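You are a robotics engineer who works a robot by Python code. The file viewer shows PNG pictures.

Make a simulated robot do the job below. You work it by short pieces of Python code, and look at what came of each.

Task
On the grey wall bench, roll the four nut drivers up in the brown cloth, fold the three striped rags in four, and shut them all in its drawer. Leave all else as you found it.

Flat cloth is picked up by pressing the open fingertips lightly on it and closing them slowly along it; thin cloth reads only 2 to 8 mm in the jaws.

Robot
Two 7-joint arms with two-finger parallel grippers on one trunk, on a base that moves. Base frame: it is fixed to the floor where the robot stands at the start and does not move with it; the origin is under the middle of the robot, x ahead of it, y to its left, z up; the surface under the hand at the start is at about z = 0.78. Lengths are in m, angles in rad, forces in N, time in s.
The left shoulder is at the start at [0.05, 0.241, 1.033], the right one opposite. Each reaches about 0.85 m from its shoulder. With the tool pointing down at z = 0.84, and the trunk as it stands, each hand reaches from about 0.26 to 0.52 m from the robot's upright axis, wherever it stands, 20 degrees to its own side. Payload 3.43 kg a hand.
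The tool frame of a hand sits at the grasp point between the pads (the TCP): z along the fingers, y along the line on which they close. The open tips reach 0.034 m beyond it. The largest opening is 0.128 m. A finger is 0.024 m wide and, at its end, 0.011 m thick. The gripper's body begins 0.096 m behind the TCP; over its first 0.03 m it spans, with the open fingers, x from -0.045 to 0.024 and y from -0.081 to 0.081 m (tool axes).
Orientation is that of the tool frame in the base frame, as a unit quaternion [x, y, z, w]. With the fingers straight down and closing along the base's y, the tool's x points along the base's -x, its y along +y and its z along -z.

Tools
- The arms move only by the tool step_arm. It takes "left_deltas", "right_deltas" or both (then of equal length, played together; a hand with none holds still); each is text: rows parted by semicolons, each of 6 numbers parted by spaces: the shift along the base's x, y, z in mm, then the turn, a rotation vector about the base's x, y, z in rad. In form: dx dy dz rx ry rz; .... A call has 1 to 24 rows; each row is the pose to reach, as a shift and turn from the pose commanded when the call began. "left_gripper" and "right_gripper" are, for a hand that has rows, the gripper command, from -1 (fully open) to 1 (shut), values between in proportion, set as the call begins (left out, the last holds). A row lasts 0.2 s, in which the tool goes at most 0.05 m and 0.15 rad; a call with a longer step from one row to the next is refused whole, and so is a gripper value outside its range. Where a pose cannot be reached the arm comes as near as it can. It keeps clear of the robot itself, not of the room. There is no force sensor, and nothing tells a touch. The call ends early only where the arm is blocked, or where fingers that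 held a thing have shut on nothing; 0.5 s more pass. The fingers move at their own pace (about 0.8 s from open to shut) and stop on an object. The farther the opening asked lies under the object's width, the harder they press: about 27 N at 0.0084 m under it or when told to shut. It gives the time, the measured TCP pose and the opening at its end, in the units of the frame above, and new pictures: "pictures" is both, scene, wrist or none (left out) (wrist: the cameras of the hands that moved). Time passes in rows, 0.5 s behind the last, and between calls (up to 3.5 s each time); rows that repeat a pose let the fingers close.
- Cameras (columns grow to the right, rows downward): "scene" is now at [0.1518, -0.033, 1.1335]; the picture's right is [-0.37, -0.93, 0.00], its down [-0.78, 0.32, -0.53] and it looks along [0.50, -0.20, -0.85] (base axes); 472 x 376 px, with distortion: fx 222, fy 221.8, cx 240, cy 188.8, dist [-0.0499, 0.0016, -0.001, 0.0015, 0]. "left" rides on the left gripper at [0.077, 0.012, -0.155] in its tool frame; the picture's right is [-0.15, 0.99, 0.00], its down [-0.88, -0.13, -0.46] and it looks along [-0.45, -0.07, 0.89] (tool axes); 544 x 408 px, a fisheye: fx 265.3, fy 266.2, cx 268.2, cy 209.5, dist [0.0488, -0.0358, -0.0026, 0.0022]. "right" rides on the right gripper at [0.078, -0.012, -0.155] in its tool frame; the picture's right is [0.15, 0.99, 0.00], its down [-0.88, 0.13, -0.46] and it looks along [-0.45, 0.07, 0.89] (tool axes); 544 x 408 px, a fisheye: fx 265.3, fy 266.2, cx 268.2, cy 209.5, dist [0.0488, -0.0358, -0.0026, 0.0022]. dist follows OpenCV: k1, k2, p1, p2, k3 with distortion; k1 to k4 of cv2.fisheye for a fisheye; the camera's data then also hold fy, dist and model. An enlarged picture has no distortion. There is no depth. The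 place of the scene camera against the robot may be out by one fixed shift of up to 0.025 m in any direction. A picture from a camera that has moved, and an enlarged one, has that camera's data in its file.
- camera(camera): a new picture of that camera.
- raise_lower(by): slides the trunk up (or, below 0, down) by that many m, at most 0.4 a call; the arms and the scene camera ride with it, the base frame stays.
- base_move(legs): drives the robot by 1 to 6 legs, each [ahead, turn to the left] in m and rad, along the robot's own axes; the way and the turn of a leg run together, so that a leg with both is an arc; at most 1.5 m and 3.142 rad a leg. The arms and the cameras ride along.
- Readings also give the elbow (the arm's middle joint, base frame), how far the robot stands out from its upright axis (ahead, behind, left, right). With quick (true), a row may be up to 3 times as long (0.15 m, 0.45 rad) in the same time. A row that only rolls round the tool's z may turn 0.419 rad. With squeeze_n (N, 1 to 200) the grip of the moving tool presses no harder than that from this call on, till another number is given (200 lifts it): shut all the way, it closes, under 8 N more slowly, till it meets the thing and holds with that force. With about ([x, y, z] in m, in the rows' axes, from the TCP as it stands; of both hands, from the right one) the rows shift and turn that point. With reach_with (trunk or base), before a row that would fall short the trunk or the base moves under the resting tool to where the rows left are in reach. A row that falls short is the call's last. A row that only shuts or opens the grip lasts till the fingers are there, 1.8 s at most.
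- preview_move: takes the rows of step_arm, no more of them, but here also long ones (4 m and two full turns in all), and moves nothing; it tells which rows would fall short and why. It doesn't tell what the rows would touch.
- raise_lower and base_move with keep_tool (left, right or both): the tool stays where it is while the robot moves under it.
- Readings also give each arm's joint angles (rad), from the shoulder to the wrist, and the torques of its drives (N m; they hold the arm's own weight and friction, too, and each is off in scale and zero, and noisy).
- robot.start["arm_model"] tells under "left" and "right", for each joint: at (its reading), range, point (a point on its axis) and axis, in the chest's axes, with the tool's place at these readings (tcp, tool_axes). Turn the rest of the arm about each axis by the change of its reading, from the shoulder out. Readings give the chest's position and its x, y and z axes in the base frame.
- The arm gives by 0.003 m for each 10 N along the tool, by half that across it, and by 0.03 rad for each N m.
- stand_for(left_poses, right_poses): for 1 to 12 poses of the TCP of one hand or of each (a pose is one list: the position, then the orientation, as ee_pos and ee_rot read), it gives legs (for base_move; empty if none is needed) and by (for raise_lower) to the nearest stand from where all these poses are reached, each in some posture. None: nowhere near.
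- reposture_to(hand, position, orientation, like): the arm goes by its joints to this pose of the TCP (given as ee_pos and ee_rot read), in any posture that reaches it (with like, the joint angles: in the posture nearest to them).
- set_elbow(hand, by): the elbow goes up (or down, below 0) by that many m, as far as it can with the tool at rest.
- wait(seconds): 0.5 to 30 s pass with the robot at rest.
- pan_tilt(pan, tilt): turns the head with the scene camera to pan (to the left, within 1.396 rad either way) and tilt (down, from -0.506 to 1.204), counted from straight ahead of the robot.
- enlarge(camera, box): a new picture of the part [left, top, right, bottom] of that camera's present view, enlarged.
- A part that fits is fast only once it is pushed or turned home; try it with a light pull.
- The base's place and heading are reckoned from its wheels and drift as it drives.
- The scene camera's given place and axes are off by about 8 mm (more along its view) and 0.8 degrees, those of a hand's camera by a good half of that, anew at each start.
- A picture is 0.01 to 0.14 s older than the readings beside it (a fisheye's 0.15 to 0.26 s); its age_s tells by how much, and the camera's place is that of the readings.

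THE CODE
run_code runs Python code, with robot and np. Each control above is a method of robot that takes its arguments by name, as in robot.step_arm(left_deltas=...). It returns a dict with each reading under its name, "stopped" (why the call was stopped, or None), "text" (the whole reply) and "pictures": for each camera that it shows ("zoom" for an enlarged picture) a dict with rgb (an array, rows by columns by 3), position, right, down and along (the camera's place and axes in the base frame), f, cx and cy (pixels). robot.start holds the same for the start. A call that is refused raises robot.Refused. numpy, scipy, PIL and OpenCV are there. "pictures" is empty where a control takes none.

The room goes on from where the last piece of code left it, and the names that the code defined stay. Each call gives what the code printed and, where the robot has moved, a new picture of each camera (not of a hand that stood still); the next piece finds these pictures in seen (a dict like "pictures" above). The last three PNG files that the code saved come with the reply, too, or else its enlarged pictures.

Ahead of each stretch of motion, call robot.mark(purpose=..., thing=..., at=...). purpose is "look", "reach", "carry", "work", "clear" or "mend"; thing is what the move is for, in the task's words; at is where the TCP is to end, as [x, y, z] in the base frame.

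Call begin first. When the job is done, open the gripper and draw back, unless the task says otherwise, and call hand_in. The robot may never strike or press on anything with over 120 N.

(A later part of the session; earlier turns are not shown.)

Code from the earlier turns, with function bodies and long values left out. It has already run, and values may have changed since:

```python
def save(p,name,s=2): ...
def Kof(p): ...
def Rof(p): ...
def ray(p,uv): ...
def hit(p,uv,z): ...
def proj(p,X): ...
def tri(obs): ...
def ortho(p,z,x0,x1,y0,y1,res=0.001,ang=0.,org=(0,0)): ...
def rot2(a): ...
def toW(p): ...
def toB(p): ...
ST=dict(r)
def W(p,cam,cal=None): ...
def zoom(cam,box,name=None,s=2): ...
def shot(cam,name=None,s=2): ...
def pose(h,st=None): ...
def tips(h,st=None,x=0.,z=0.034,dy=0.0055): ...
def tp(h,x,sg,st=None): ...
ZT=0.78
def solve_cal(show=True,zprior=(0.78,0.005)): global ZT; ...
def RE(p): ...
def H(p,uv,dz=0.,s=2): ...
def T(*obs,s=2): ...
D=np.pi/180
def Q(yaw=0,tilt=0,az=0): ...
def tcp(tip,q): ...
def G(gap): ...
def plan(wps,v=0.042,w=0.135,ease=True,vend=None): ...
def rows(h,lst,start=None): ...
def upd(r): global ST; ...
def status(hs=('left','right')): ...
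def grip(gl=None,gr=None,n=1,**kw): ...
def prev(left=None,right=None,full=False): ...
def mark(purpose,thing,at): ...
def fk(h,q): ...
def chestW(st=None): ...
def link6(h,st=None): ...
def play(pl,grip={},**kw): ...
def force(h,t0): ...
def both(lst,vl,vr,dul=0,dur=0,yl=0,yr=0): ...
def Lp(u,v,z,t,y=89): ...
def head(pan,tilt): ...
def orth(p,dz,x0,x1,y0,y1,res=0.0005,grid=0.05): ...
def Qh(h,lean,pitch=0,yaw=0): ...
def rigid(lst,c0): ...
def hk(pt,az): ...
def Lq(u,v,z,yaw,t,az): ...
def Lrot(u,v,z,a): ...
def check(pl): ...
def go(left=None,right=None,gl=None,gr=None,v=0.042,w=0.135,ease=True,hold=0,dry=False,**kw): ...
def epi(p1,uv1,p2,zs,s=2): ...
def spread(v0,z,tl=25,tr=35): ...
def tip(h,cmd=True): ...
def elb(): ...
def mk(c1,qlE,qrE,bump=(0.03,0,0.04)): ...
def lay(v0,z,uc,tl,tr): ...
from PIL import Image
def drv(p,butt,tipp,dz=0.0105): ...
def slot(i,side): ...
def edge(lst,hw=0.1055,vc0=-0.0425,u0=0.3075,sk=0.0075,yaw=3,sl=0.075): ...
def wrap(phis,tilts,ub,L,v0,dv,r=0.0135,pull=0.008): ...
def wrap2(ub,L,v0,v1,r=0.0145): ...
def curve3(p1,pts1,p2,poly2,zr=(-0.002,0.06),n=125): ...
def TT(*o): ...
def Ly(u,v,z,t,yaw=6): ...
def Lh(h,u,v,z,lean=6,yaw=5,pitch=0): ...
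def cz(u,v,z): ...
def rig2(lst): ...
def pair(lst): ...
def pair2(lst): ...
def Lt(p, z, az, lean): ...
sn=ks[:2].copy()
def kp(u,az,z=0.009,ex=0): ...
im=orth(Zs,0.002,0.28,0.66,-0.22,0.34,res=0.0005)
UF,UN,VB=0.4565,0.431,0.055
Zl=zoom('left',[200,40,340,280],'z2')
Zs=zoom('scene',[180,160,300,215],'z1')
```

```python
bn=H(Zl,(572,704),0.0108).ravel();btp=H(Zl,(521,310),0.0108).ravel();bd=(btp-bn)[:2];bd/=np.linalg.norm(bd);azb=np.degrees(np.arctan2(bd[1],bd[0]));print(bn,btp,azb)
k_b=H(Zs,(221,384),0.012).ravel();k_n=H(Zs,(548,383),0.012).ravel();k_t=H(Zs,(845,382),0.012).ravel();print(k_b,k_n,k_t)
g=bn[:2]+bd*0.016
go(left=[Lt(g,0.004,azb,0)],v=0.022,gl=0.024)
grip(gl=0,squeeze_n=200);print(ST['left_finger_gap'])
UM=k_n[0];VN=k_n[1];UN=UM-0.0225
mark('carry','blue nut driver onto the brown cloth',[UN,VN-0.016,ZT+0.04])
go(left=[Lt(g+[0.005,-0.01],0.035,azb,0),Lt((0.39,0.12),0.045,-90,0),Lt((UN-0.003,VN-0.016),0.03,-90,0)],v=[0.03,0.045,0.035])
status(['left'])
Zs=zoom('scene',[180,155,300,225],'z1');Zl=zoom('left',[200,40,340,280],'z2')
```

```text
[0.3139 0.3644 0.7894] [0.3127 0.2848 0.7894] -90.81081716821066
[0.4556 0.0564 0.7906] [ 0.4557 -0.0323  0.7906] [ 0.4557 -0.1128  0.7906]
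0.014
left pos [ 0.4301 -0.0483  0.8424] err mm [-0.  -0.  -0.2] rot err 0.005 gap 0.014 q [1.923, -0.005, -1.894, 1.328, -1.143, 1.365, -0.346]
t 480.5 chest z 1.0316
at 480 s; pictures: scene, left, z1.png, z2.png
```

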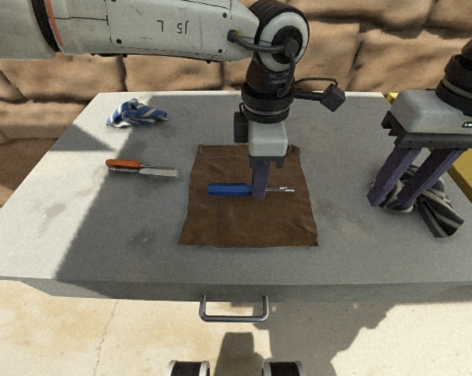

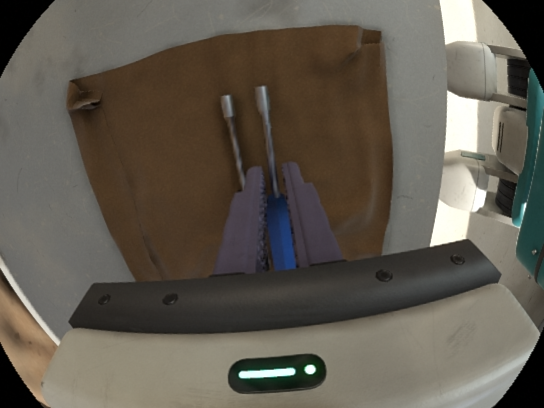

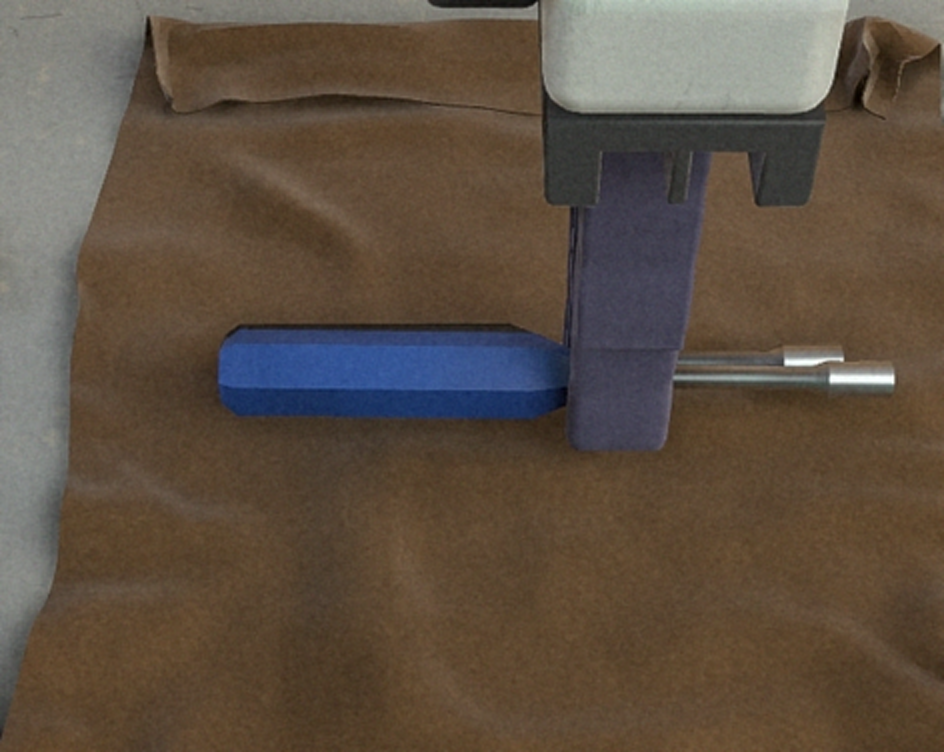

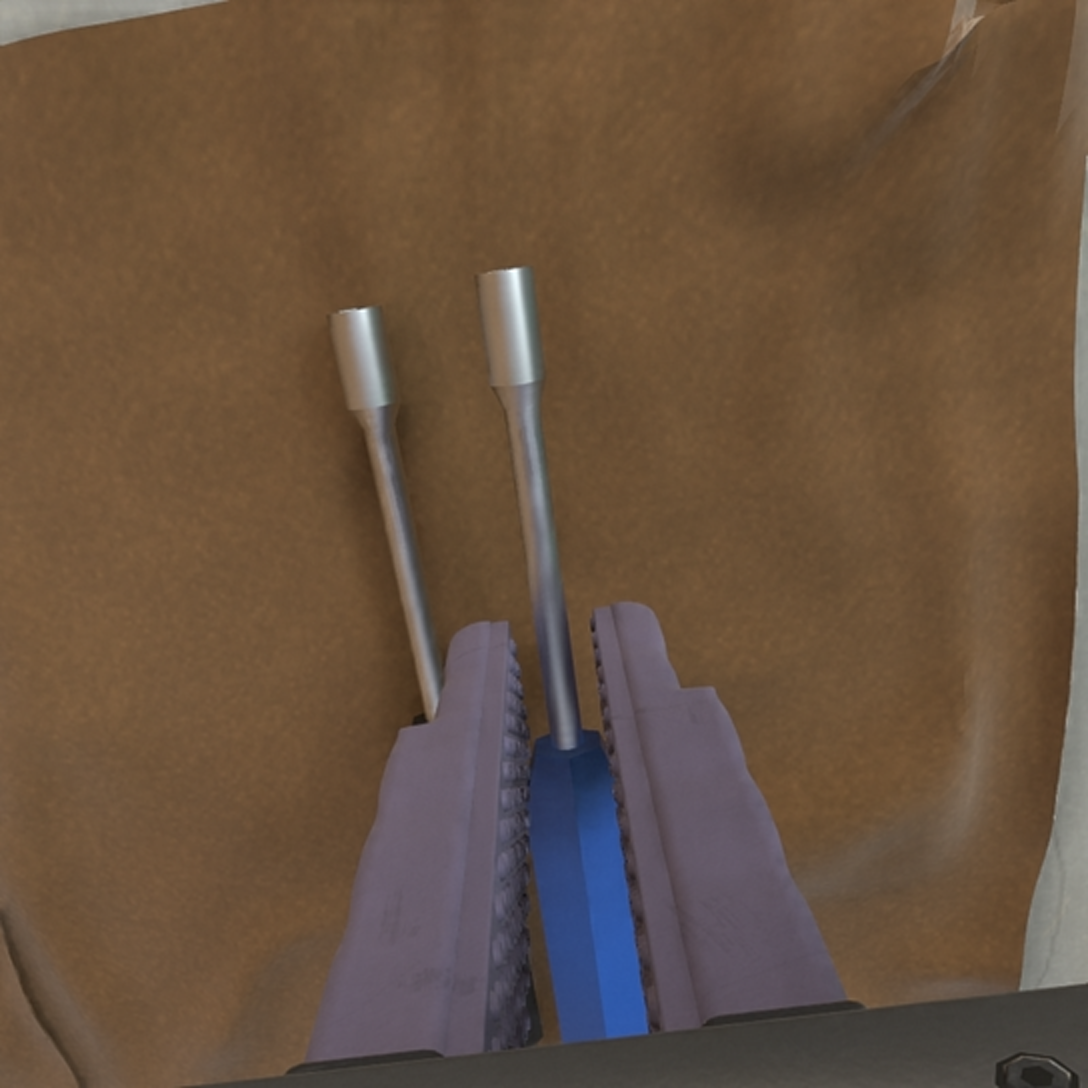

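```python
status()
print(elb())
pS=shot('scene','s')
pL=shot('left','l')
pR=shot('right','r')
```

```text
left pos [ 0.4301 -0.0483  0.8424] err mm [-0.  -0.  -0.2] rot err 0.005 gap 0.014 q [1.923, -0.005, -1.894, 1.328, -1.143, 1.365, -0.346]
right pos [ 0.3654 -0.2547  0.8972] err mm [ 0.4  0.3 -0.4] rot err 0.004 gap 0.04 q [2.169, 0.997, -1.948, 2.018, -1.229, 1.562, -2.18]
t 480.5 chest z 1.0316
elbows [0.3144 0.2225 1.133 ] [ 0.1782 -0.4896  1.129 ]
None
at 480 s; pictures: s.png, l.png, r.png
```

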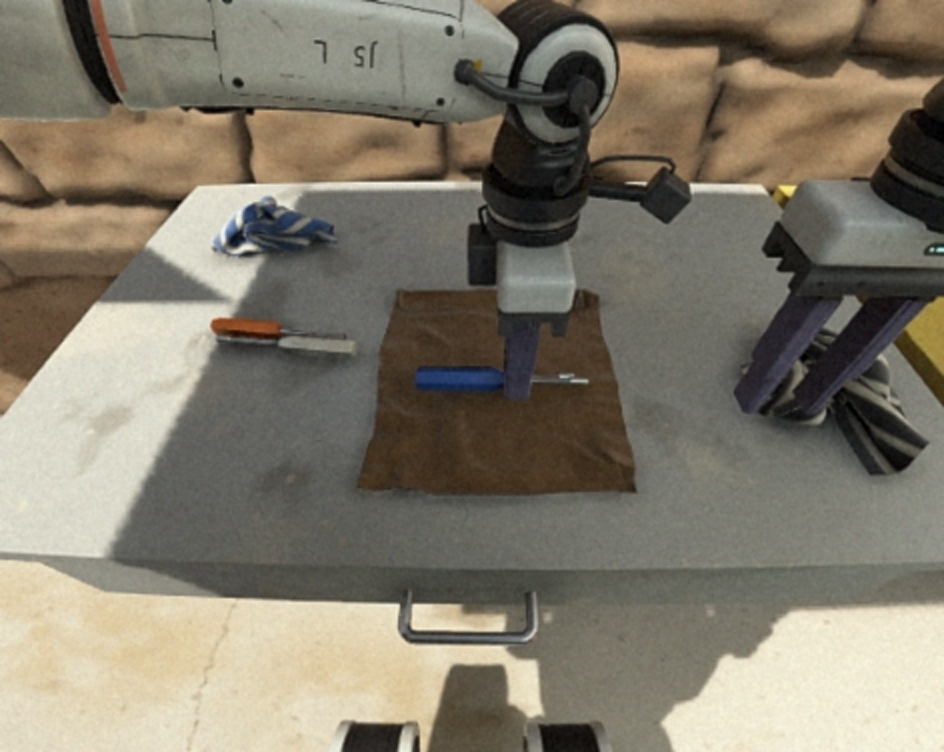

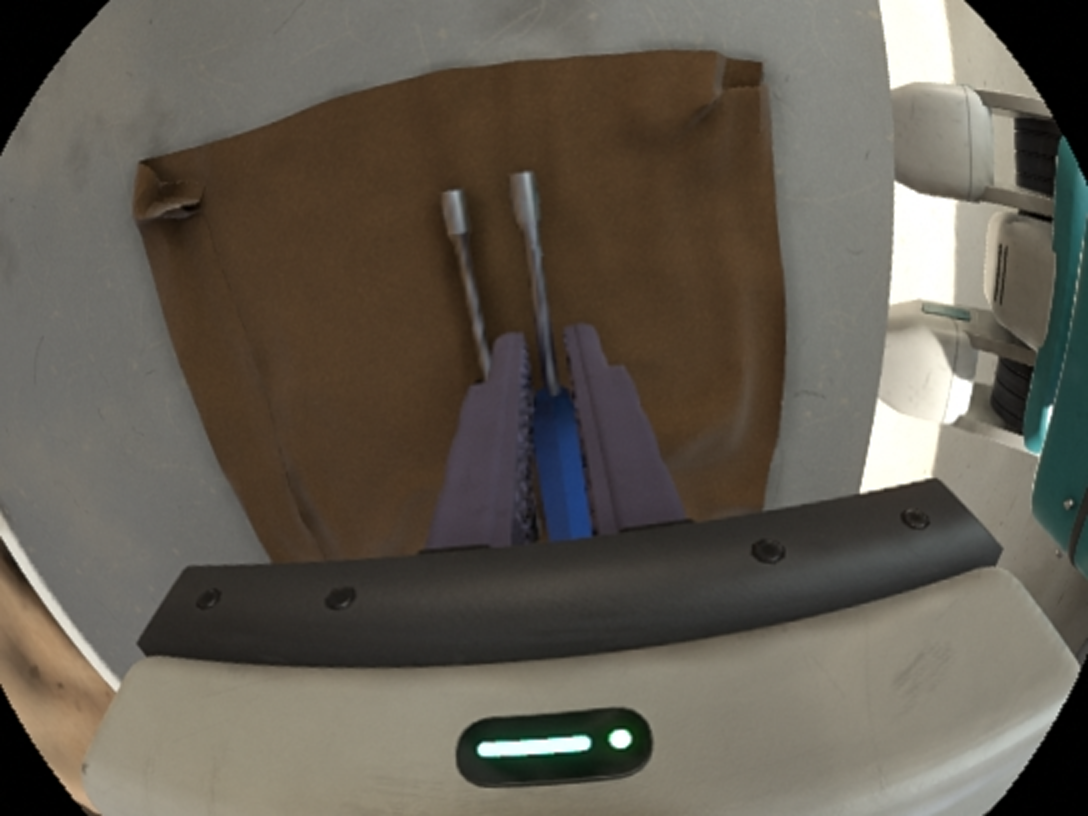

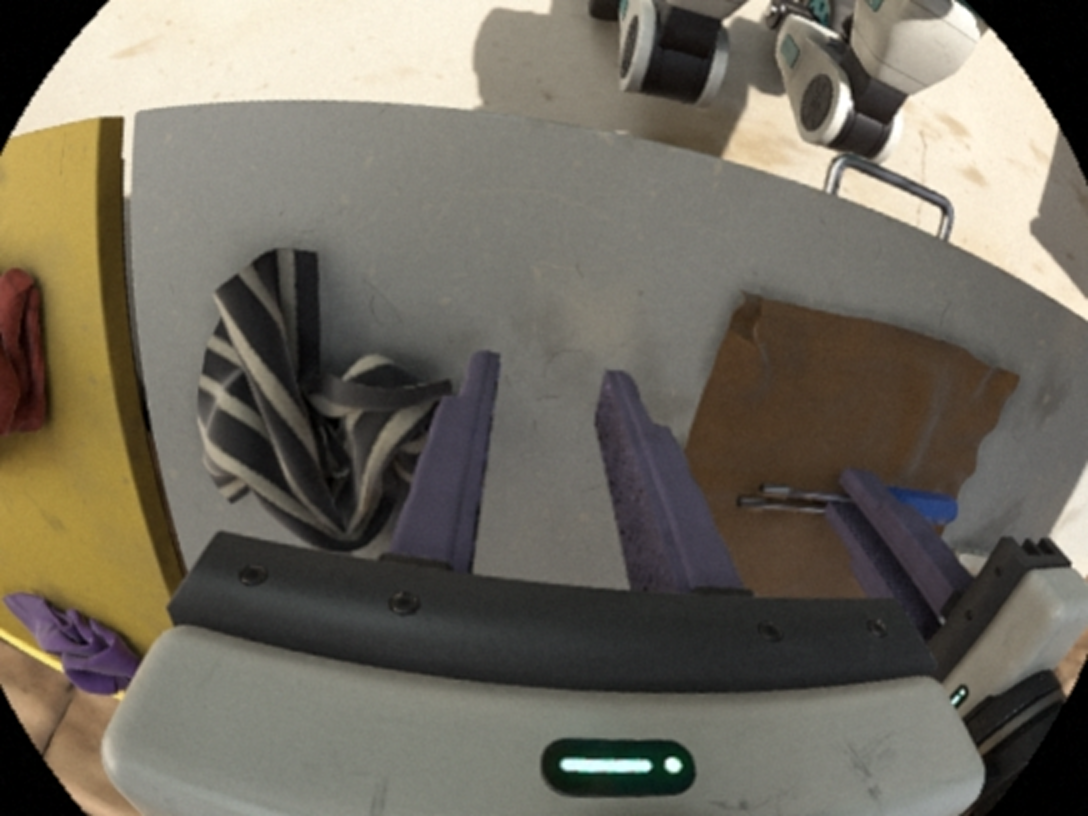

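```python
zS=zoom('scene',[190,160,310,220],'zs')
zL=zoom('left',[200,70,330,270],'zl')
zR=zoom('right',[355,220,495,290],'zr')
```

```text
at 480 s; pictures: zs.png, zl.png, zr.png
```

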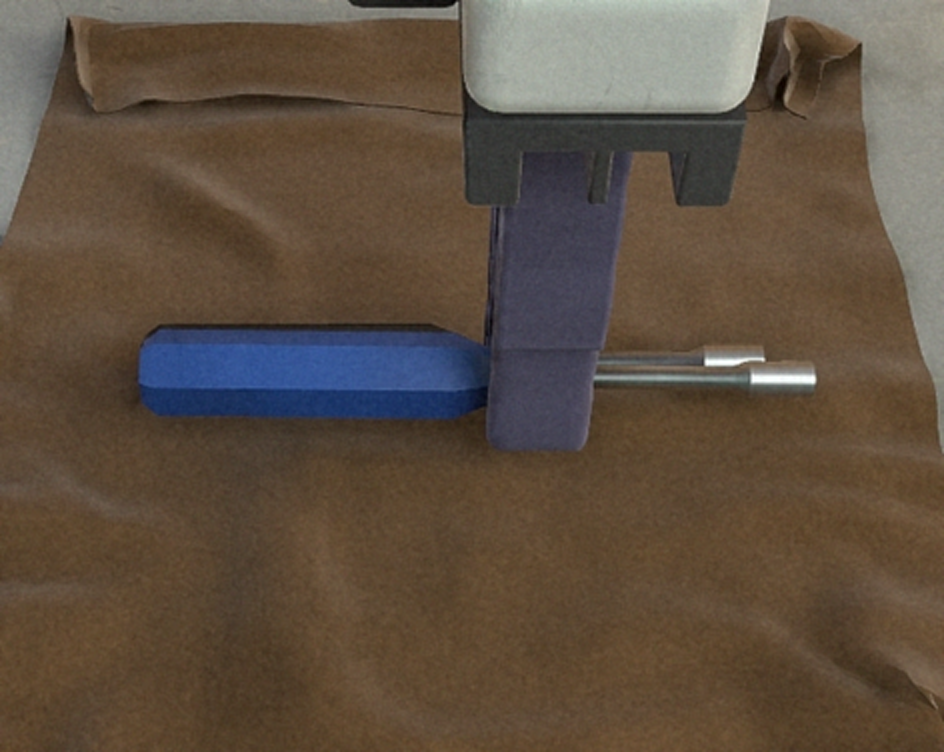

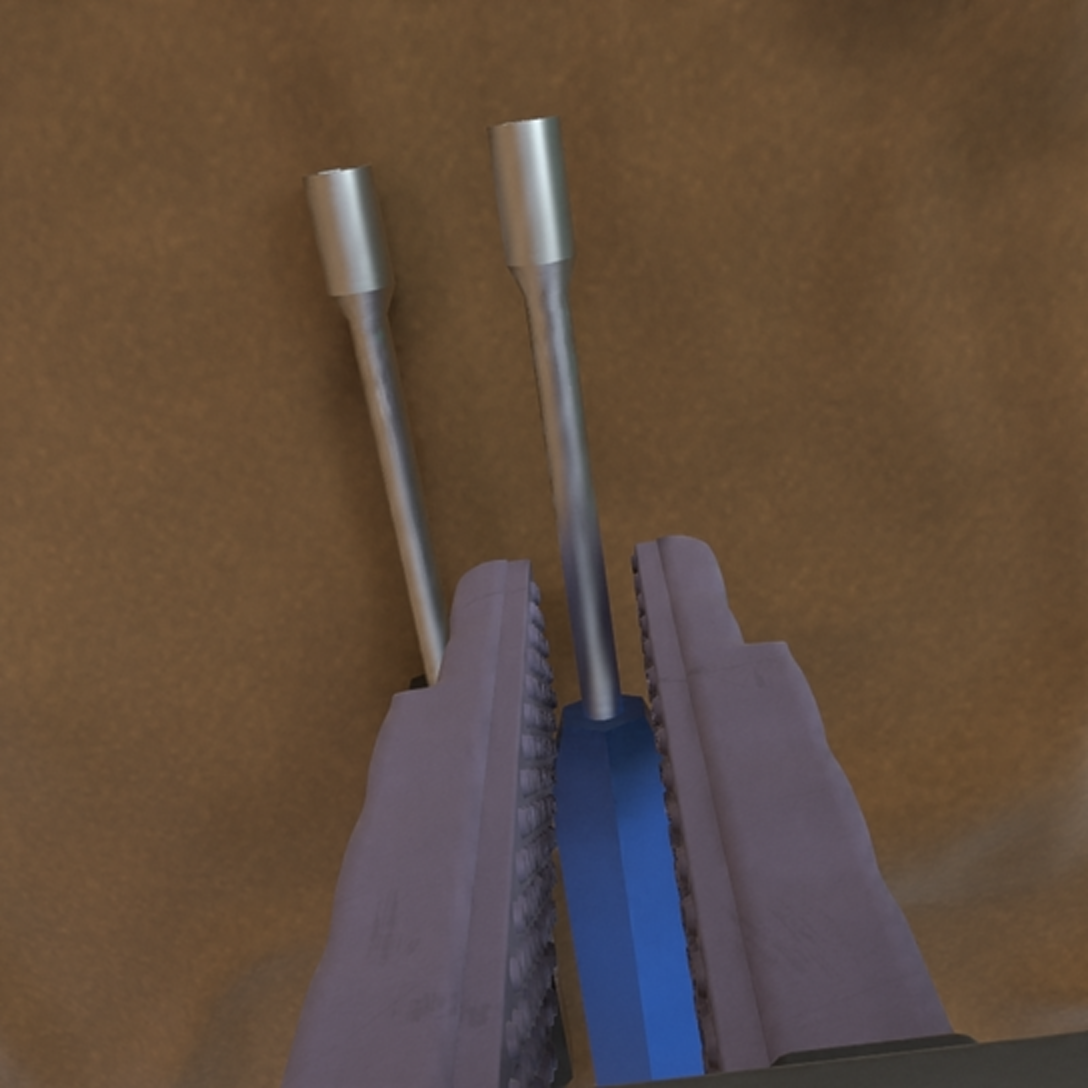

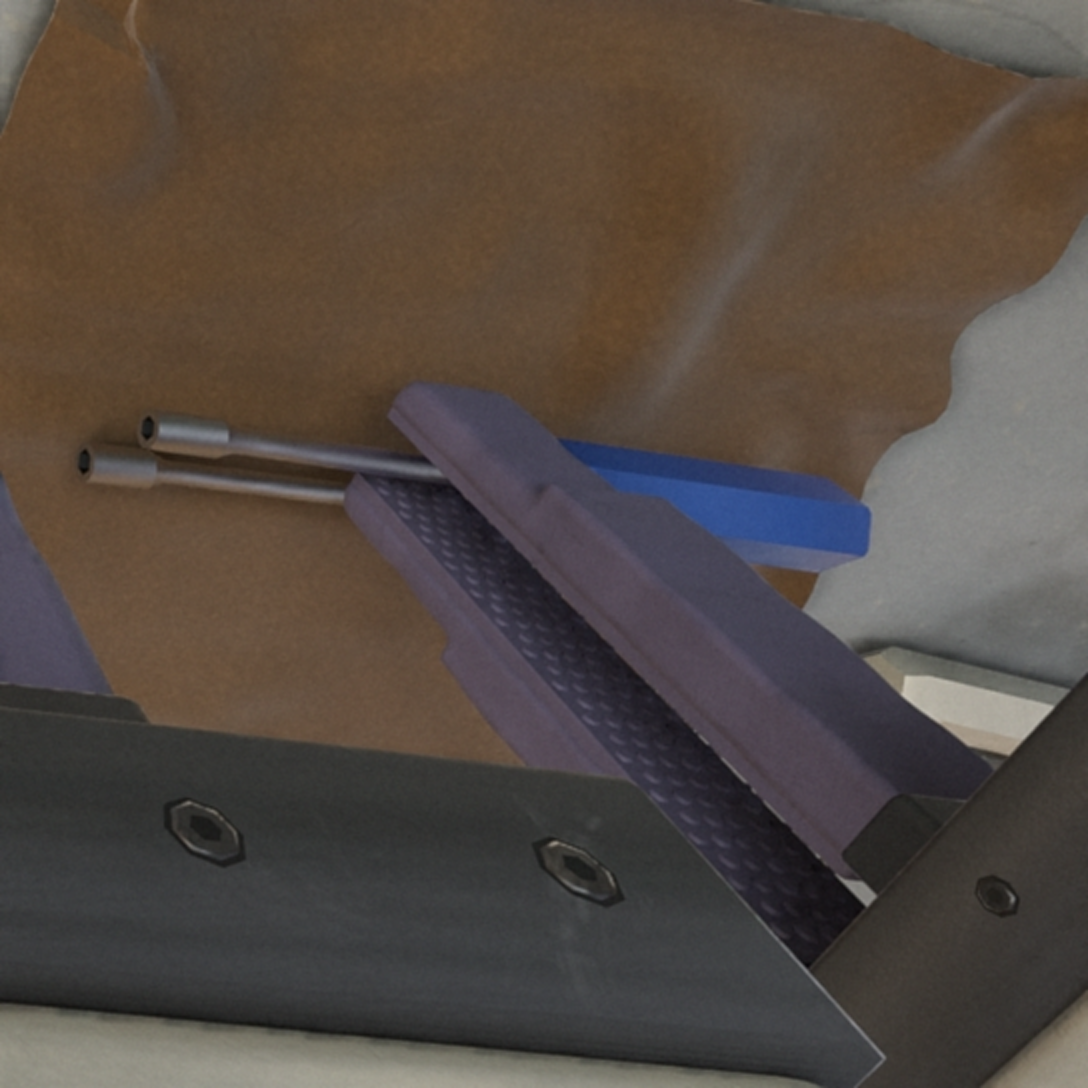

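```python
print('blue tip',TT((zS,(816,378)),(zL,(524,121)),(zR,(148,429))))
print('blue tip LR',TT((zL,(524,121)),(zR,(148,429))))
print('blue butt',TT((zS,(139,373)),(zR,(868,532))))
print('black tip',TT((zS,(765,356)),(zL,(338,171)),(zR,(84,463))))
print('black tip LR',TT((zL,(338,171)),(zR,(84,463))))
print('blue neck',H(zL,(602,715),0.036), 'black neck', H(zL,(436,683),0.0115))
print(tip('left')-[0,0,ZT])
```

```text
blue tip (array([ 0.4295, -0.1166,  0.0368]), array([1.3, 1.8, 0.7]))
blue tip LR (array([ 0.4302, -0.1154,  0.0349]), array([0.9, 0.9]))
blue butt (array([0.4281, 0.0512, 0.0425]), array([1.2, 1.2]))
black tip (array([ 0.4572, -0.1126,  0.0122]), array([0.5, 0.7, 0.6]))
black tip LR (array([ 0.4575, -0.1121,  0.0107]), array([0.4, 0.4]))
blue neck [[ 0.4309 -0.0342  0.8146]] black neck [[ 0.4586 -0.0328  0.7901]]
[ 0.4302 -0.0483  0.03  ]
at 480 s; pictures: none, as the robot has not moved
```

```python
mark('carry','blue nut driver',[0.4335,-0.0478,ZT+0.04])
go(left=[Lt((0.4325,-0.0478),0.014,-90,0),Lt((0.4338,-0.0478),0.0052,-90,0)],v=[0.02,0.008])
mark('clear','blue nut driver',[0.433,-0.0478,ZT+0.09])
grip(gl=0.019)
status(['left'])
go(left=[Lt((0.4332,-0.0485),0.025,-90,0),Lt((0.44,-0.03),0.07,-90,0)],v=[0.015,0.03])
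zS=zoom('scene',[90,140,310,230],'zs')
zR=zoom('right',[355,220,495,290],'zr')
```

```text
left pos [ 0.4338 -0.048   0.8176] err mm [-0.  -0.2 -0.2] rot err 0.005 gap 0.0191 q [1.88, -0.012, -1.92, 1.323, -1.175, 1.326, -0.346]
t 482.1 chest z 1.0316
at 483 s; pictures: scene, left, zs.png, zr.png
```

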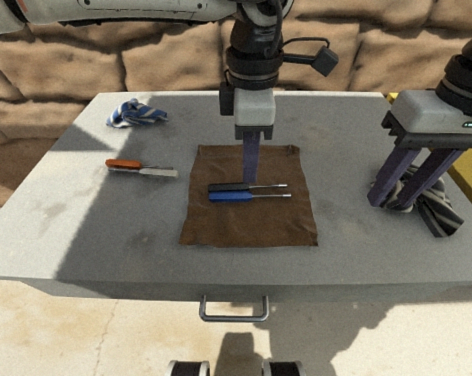

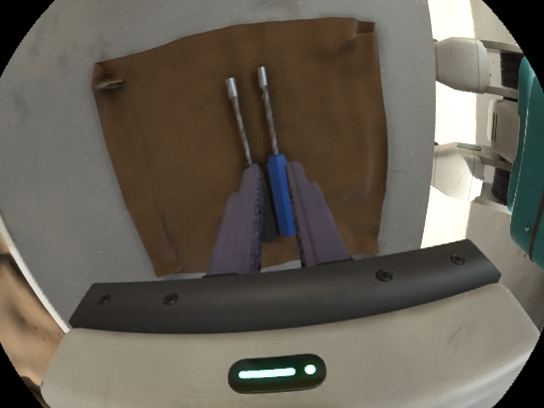

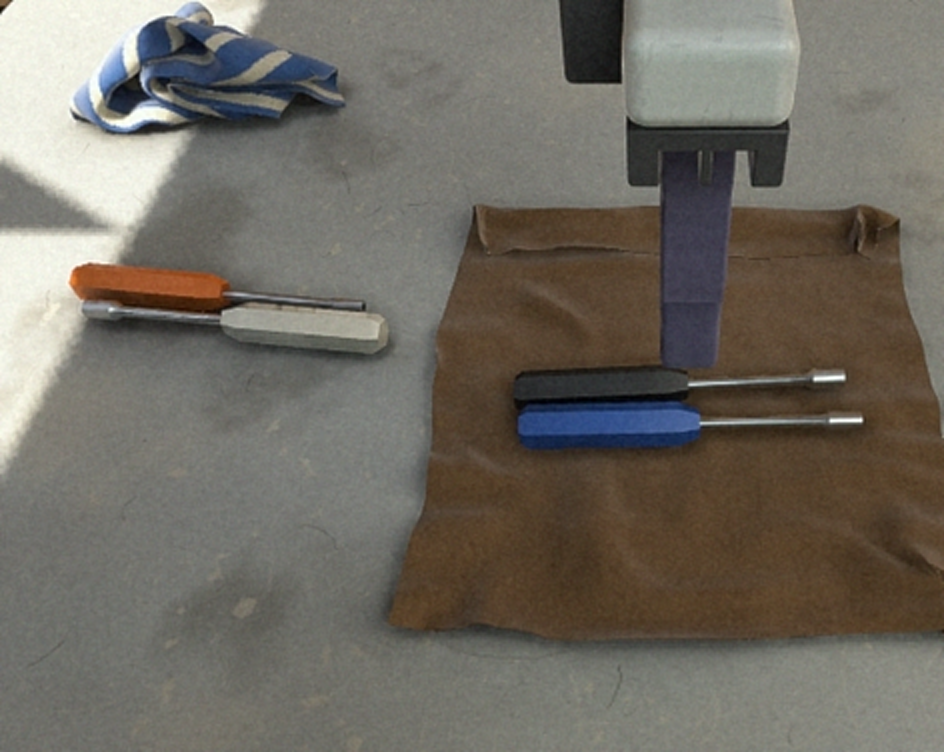

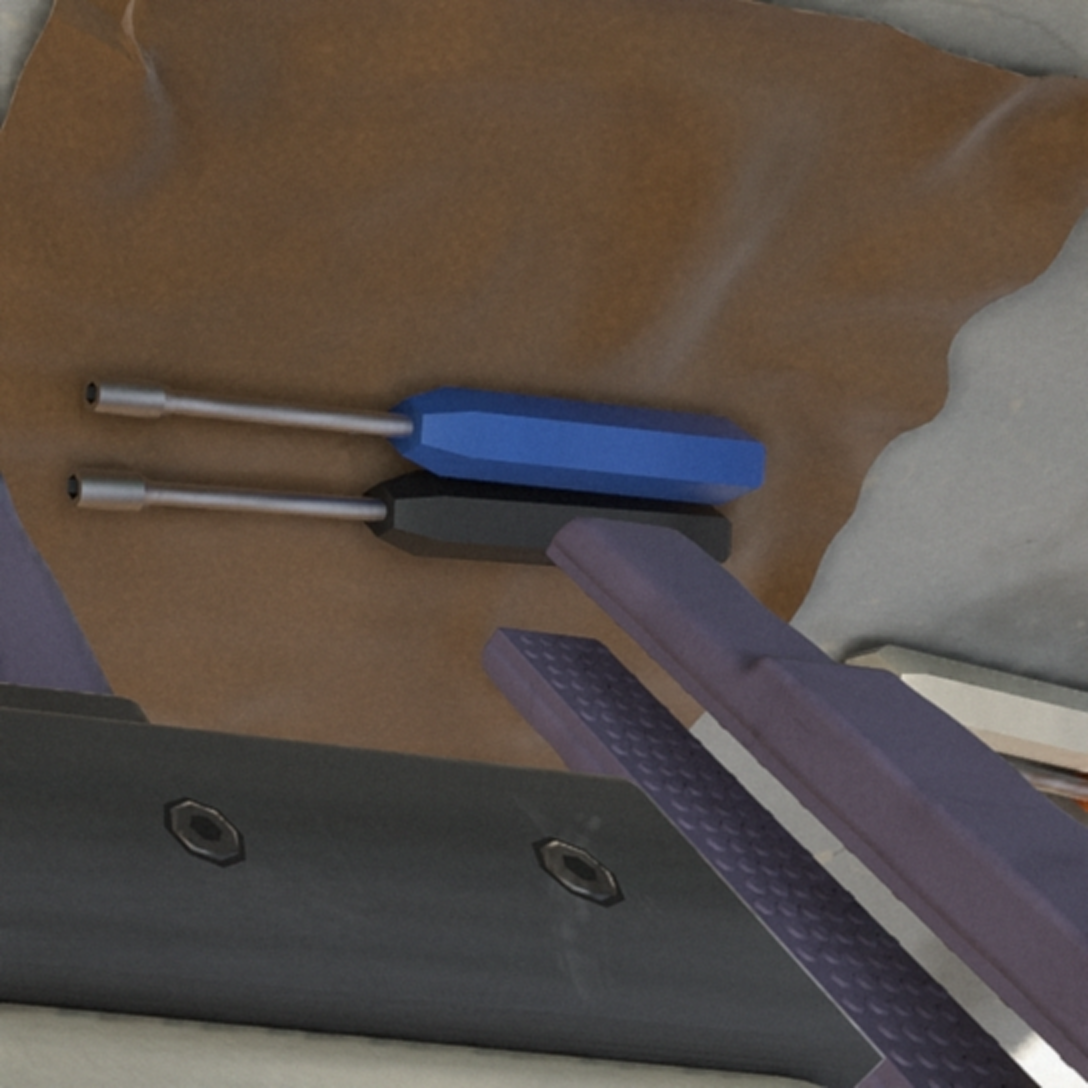

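```python
zL=zoom('left',[200,55,330,255],'zl')
print('blue S');drv(zS,(517,426),(863,419),0.012)
print('black S');drv(zS,(514,389),(846,376),0.012)
print('blue R');drv(zR,(762,465),(92,394),0.012)
print('black R');drv(zR,(730,535),(73,488),0.012)
print('white');drv(zS,(386,333),(83,310),0.0105)
print('orange');drv(zS,(72,281),(366,304),0.0105)
zS2=zoom('scene',[100,150,185,190],'zs2')
```

```text
blue S
butt [0.433  0.0528 0.7906] tip [ 0.4368 -0.1174  0.7906] L 0.170 az -88.7
black S
butt [0.4571 0.0565 0.7906] tip [ 0.4652 -0.113   0.7906] L 0.170 az -87.2
blue R
butt [0.4332 0.0561 0.7906] tip [ 0.4374 -0.1179  0.7906] L 0.174 az -88.6
black R
butt [0.455  0.0605 0.7906] tip [ 0.4651 -0.1132  0.7906] L 0.174 az -86.7
white
butt [0.4985 0.1296 0.7891] tip [0.517  0.3004 0.7891] L 0.172 az 83.8
orange
butt [0.5406 0.3161 0.7891] tip [0.521  0.1448 0.7891] L 0.172 az -96.5
at 483 s; pictures: zl.png, zs2.png
```

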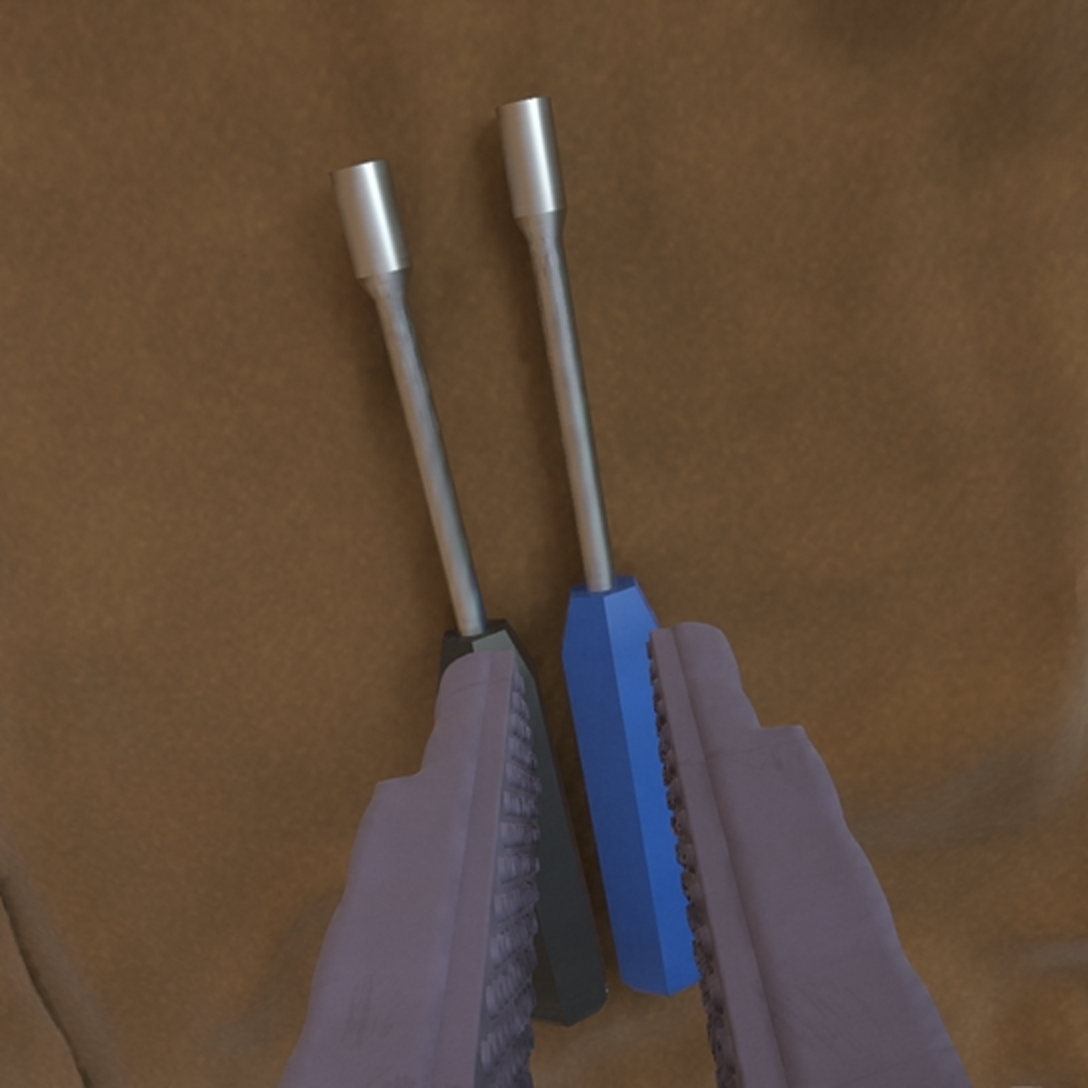

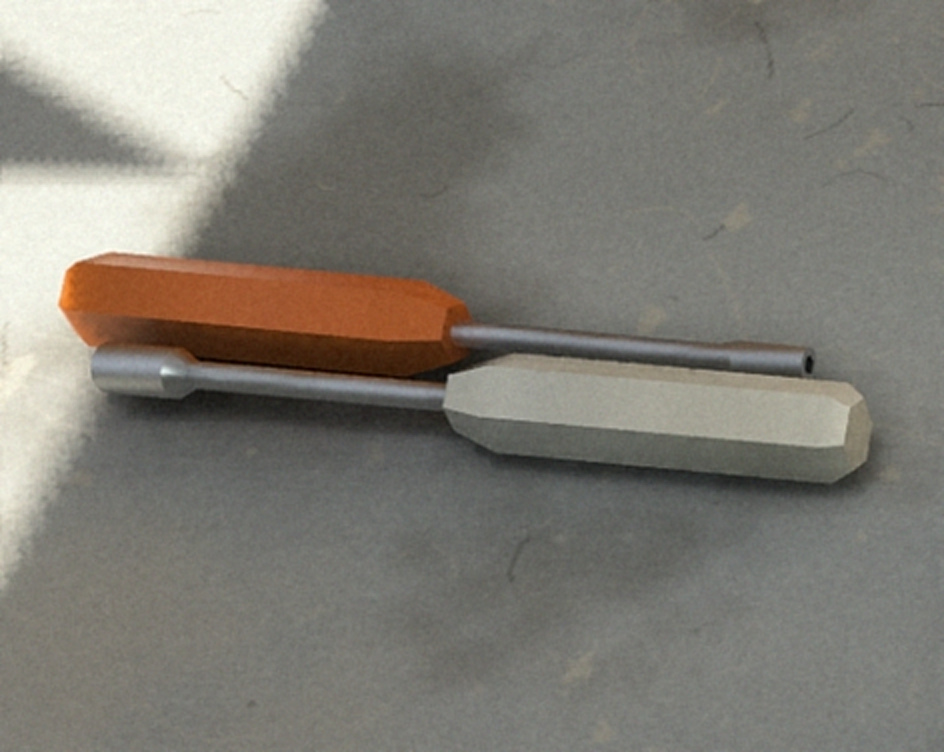

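```python
wb=np.array([0.498,0.1305]);az=83.8;dw=np.array([np.cos(az*D),np.sin(az*D)]);nw=np.array([dw[1],-dw[0]])
gw=wb+0.055*dw
def LY(p,z,yaw): return Lq(p[0],p[1],z,yaw,0,0)
mark('reach','white nut driver',[gw[0],gw[1],ZT+0.04])
go(left=[LY((0.47,0.08),0.08,170),LY(gw-0.005*nw,0.04,az+180)],gl=0.036,w=0.14)
status(['left'])
zL=zoom('left',[190,60,370,290],'zl')
zS2=zoom('scene',[100,140,185,190],'zs2')
```

```text
left pos [0.4991 0.1857 0.8525] err mm [ 0.1  0.  -0.1] rot err 0.002 gap 0.036 q [2.066, 0.483, -2.175, 1.438, -1.073, 1.311, 2.215]
t 488.3 chest z 1.0325
at 488 s; pictures: scene, left, zl.png, zs2.png
```

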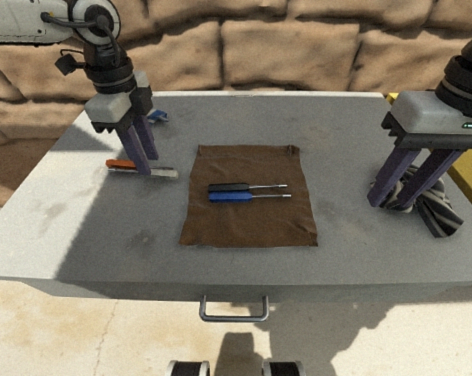

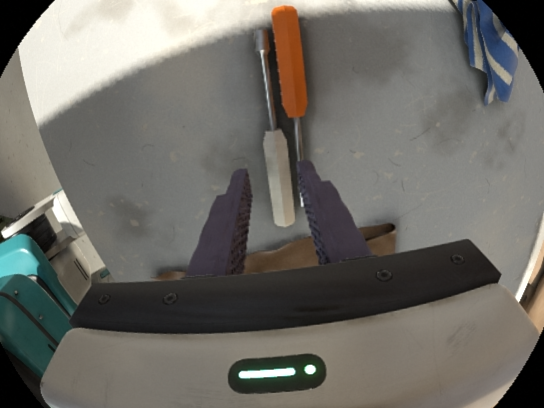

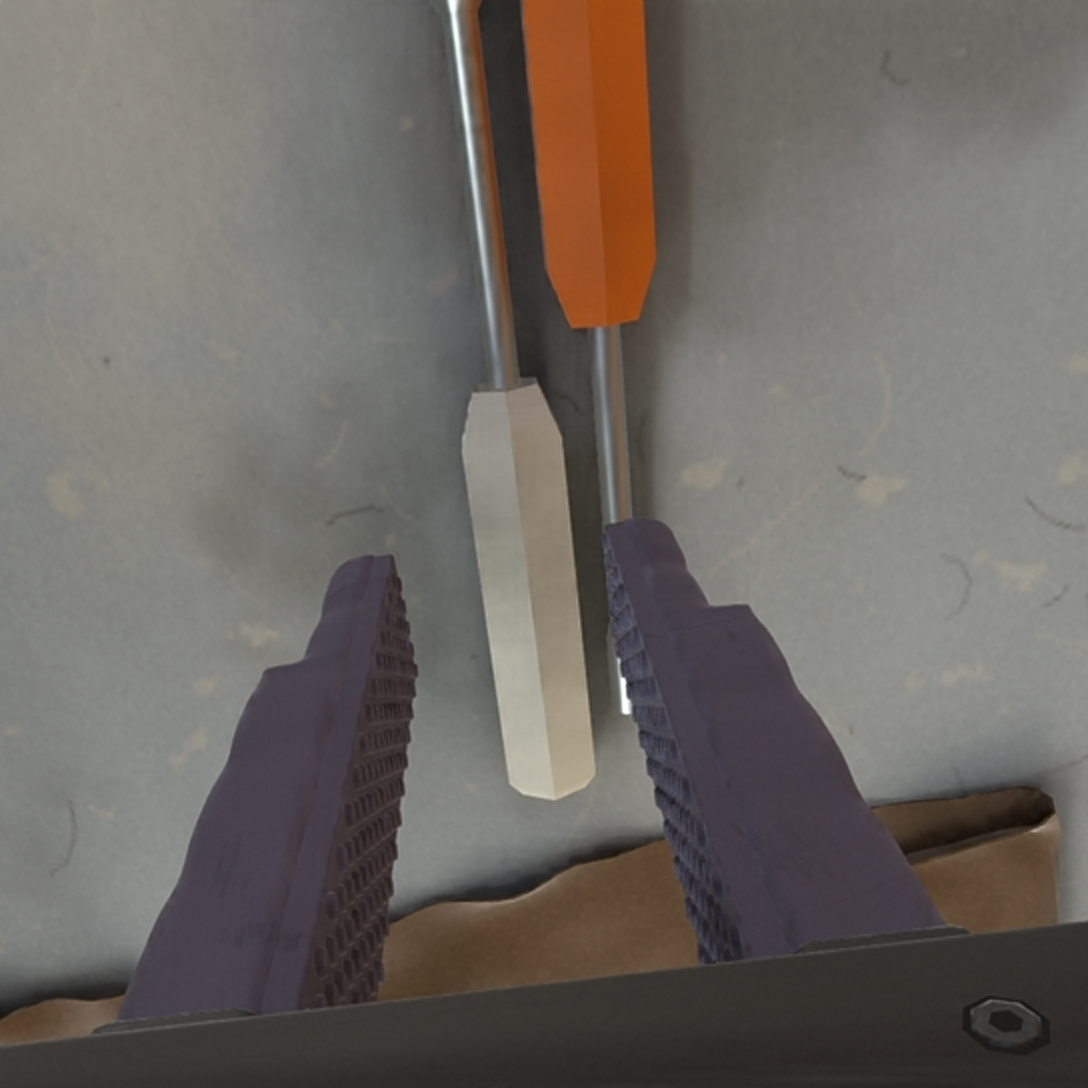

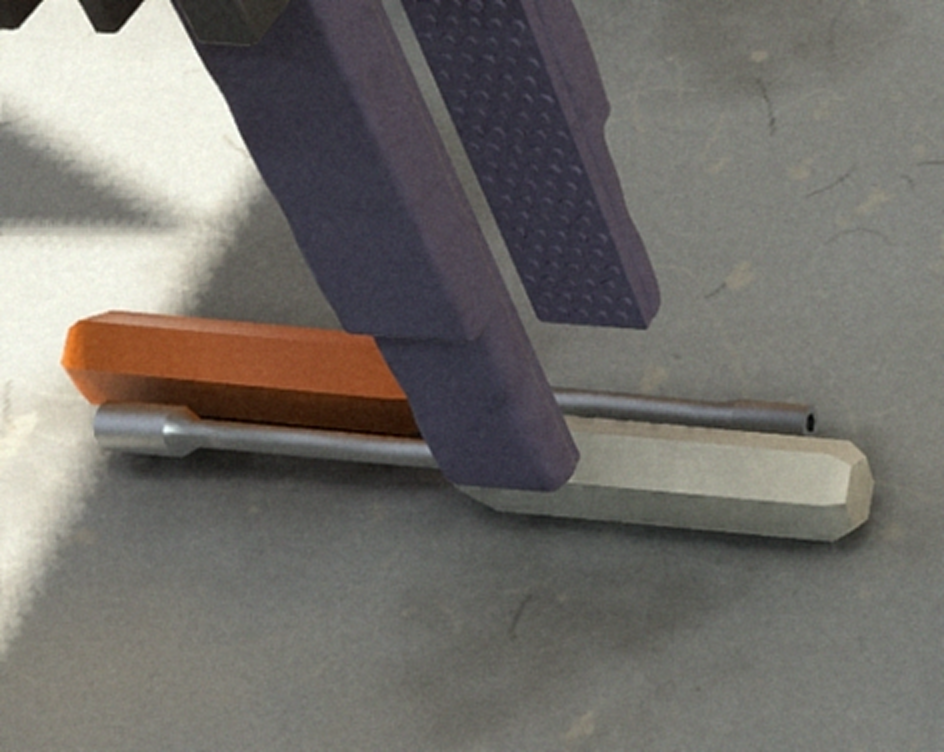

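```python
b,t,d=drv(zL,(551,785),(504,388),0.0107)
print('orange neck',H(zL,(606,325),0.0107),'orange shaft',H(zL,(618,515),0.0107))
print('finger edges',H(zL,(392,556),0.04),H(zL,(606,524),0.04), tip('left'))
```

```text
butt [0.4947 0.1294 0.7893] tip [0.5056 0.2165 0.7893] L 0.088 az 82.9
orange neck [[0.5265 0.2227 0.7893]] orange shaft [[0.5216 0.1868 0.7893]]
finger edges [[0.4804 0.199  0.8186]] [[0.5179 0.1952 0.8186]] [0.499  0.1857 0.8186]
at 488 s; pictures: none, as the robot has not moved
```

```python
yw=83+180
mark('reach','white nut driver',[0.487,0.186,ZT+0.04])
go(left=[LY((0.4985,0.1845),0.021,yw),LY((0.497,0.1847),0.0158,yw),LY((0.4885,0.1857),0.015,yw),LY((0.487,0.186),0.0056,yw)],v=[0.02,0.008,0.007,0.008])
grip(gl=0,squeeze_n=25)
status(['left'])
zL=zoom('left',[190,20,370,260],'zl')
zS2=zoom('scene',[100,145,185,195],'zs2')
```

```text
left pos [0.4871 0.1862 0.8182] err mm [0.1 0.2 0. ] rot err 0.000 gap 0.0216 q [2.032, 0.506, -2.201, 1.518, -1.124, 1.23, 2.251]
t 490.5 chest z 1.0325
at 491 s; pictures: scene, left, zl.png, zs2.png
```

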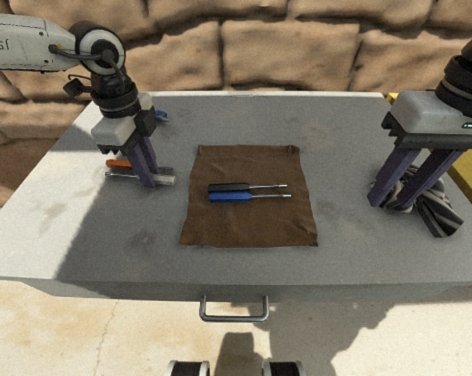

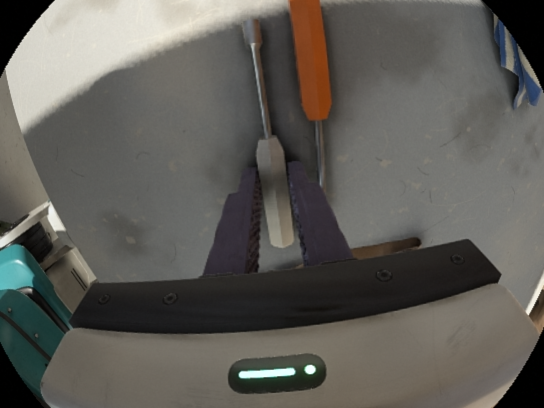

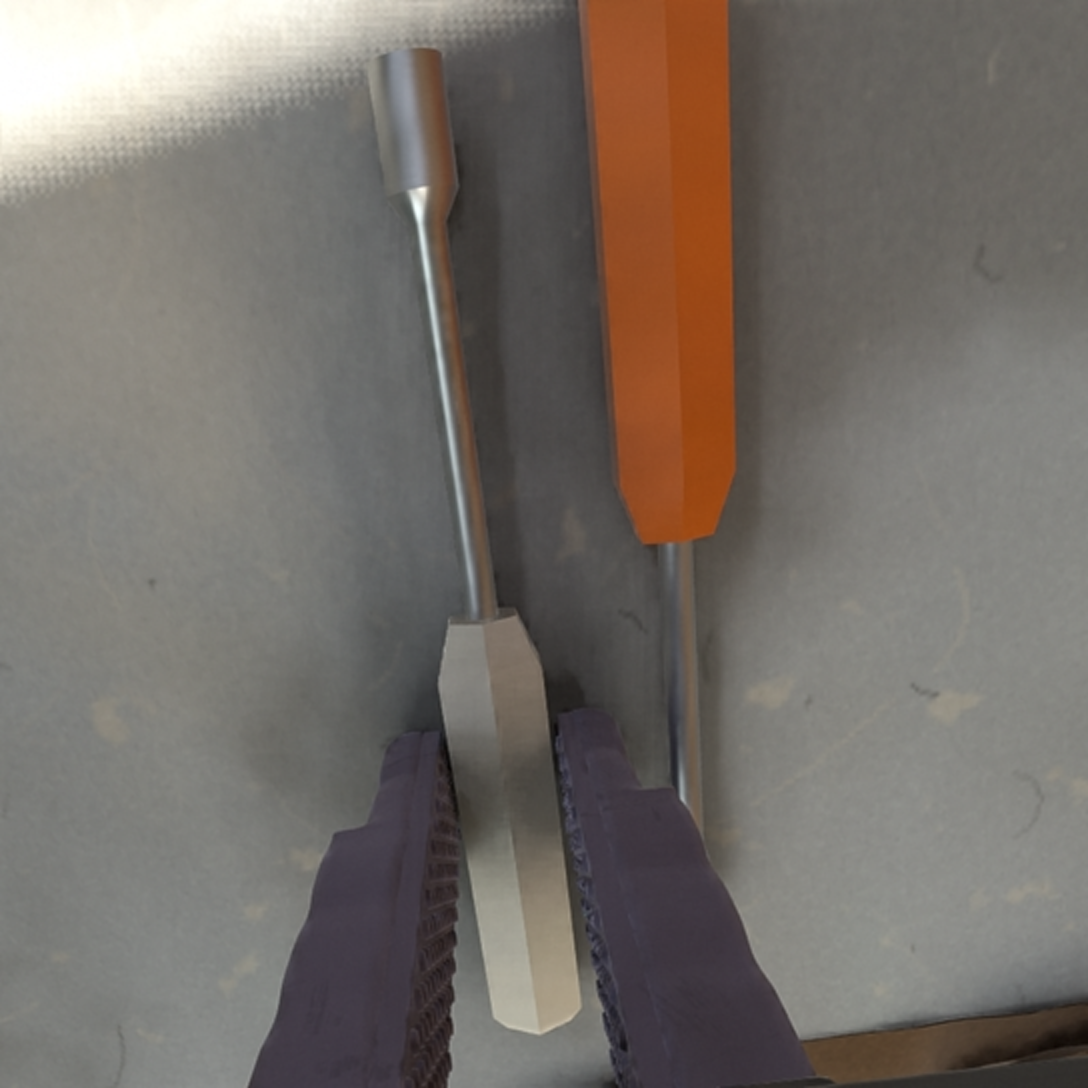

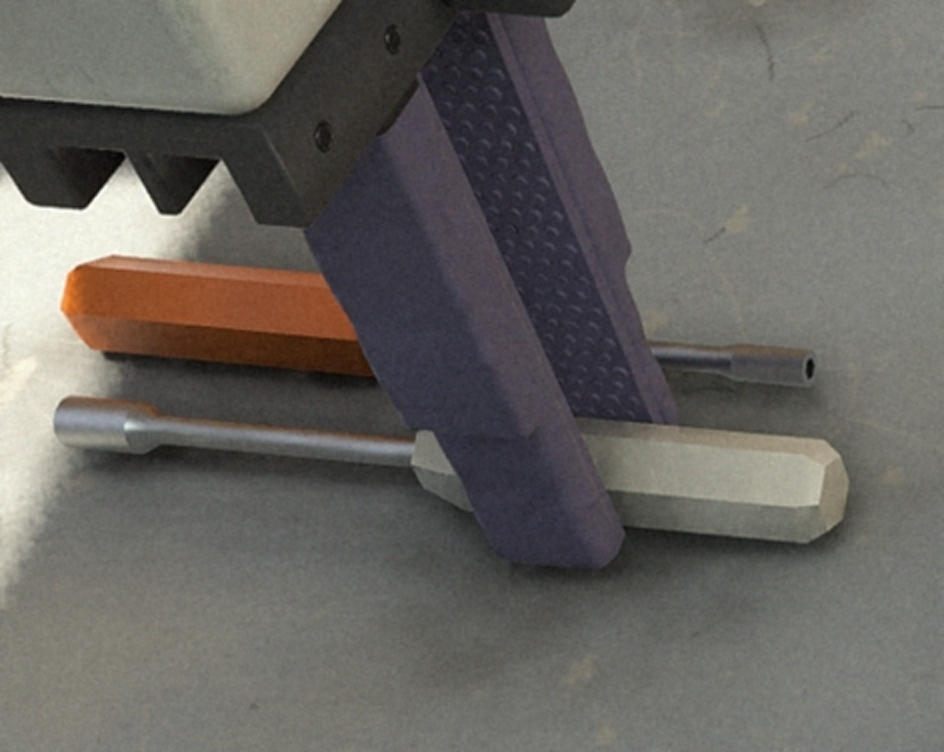

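```python
print(drv(zL,(535,1015),(482,618),0.0107))
mark('carry','white nut driver',[0.4466,0.0,ZT+0.06])
go(left=[LY((0.484,0.18),0.035,260),LY((0.465,0.09),0.07,180),LY((0.4466,0.0),0.042,92)],w=0.14)
status(['left'])
zL=zoom('left',[200,20,350,260],'zl')
zS=zoom('scene',[195,160,305,220],'zs')
zR=zoom('right',[355,220,495,290],'zr')
```

```text
butt [0.4782 0.1324 0.7893] tip [0.4901 0.219  0.7893] L 0.087 az 82.2
(array([0.4782, 0.1324, 0.7893]), array([0.4901, 0.219 , 0.7893]), array([0.1356, 0.9908, 0.    ]))
left pos [ 0.4462 -0.0004  0.8542] err mm [-0.4 -0.4 -0.4] rot err 0.003 gap 0.0216 q [1.847, 0.155, -1.765, 1.395, -1.274, 1.475, -0.335]
t 495.6 chest z 1.0323
at 496 s; pictures: scene, left, zl.png, zs.png, zr.png
```

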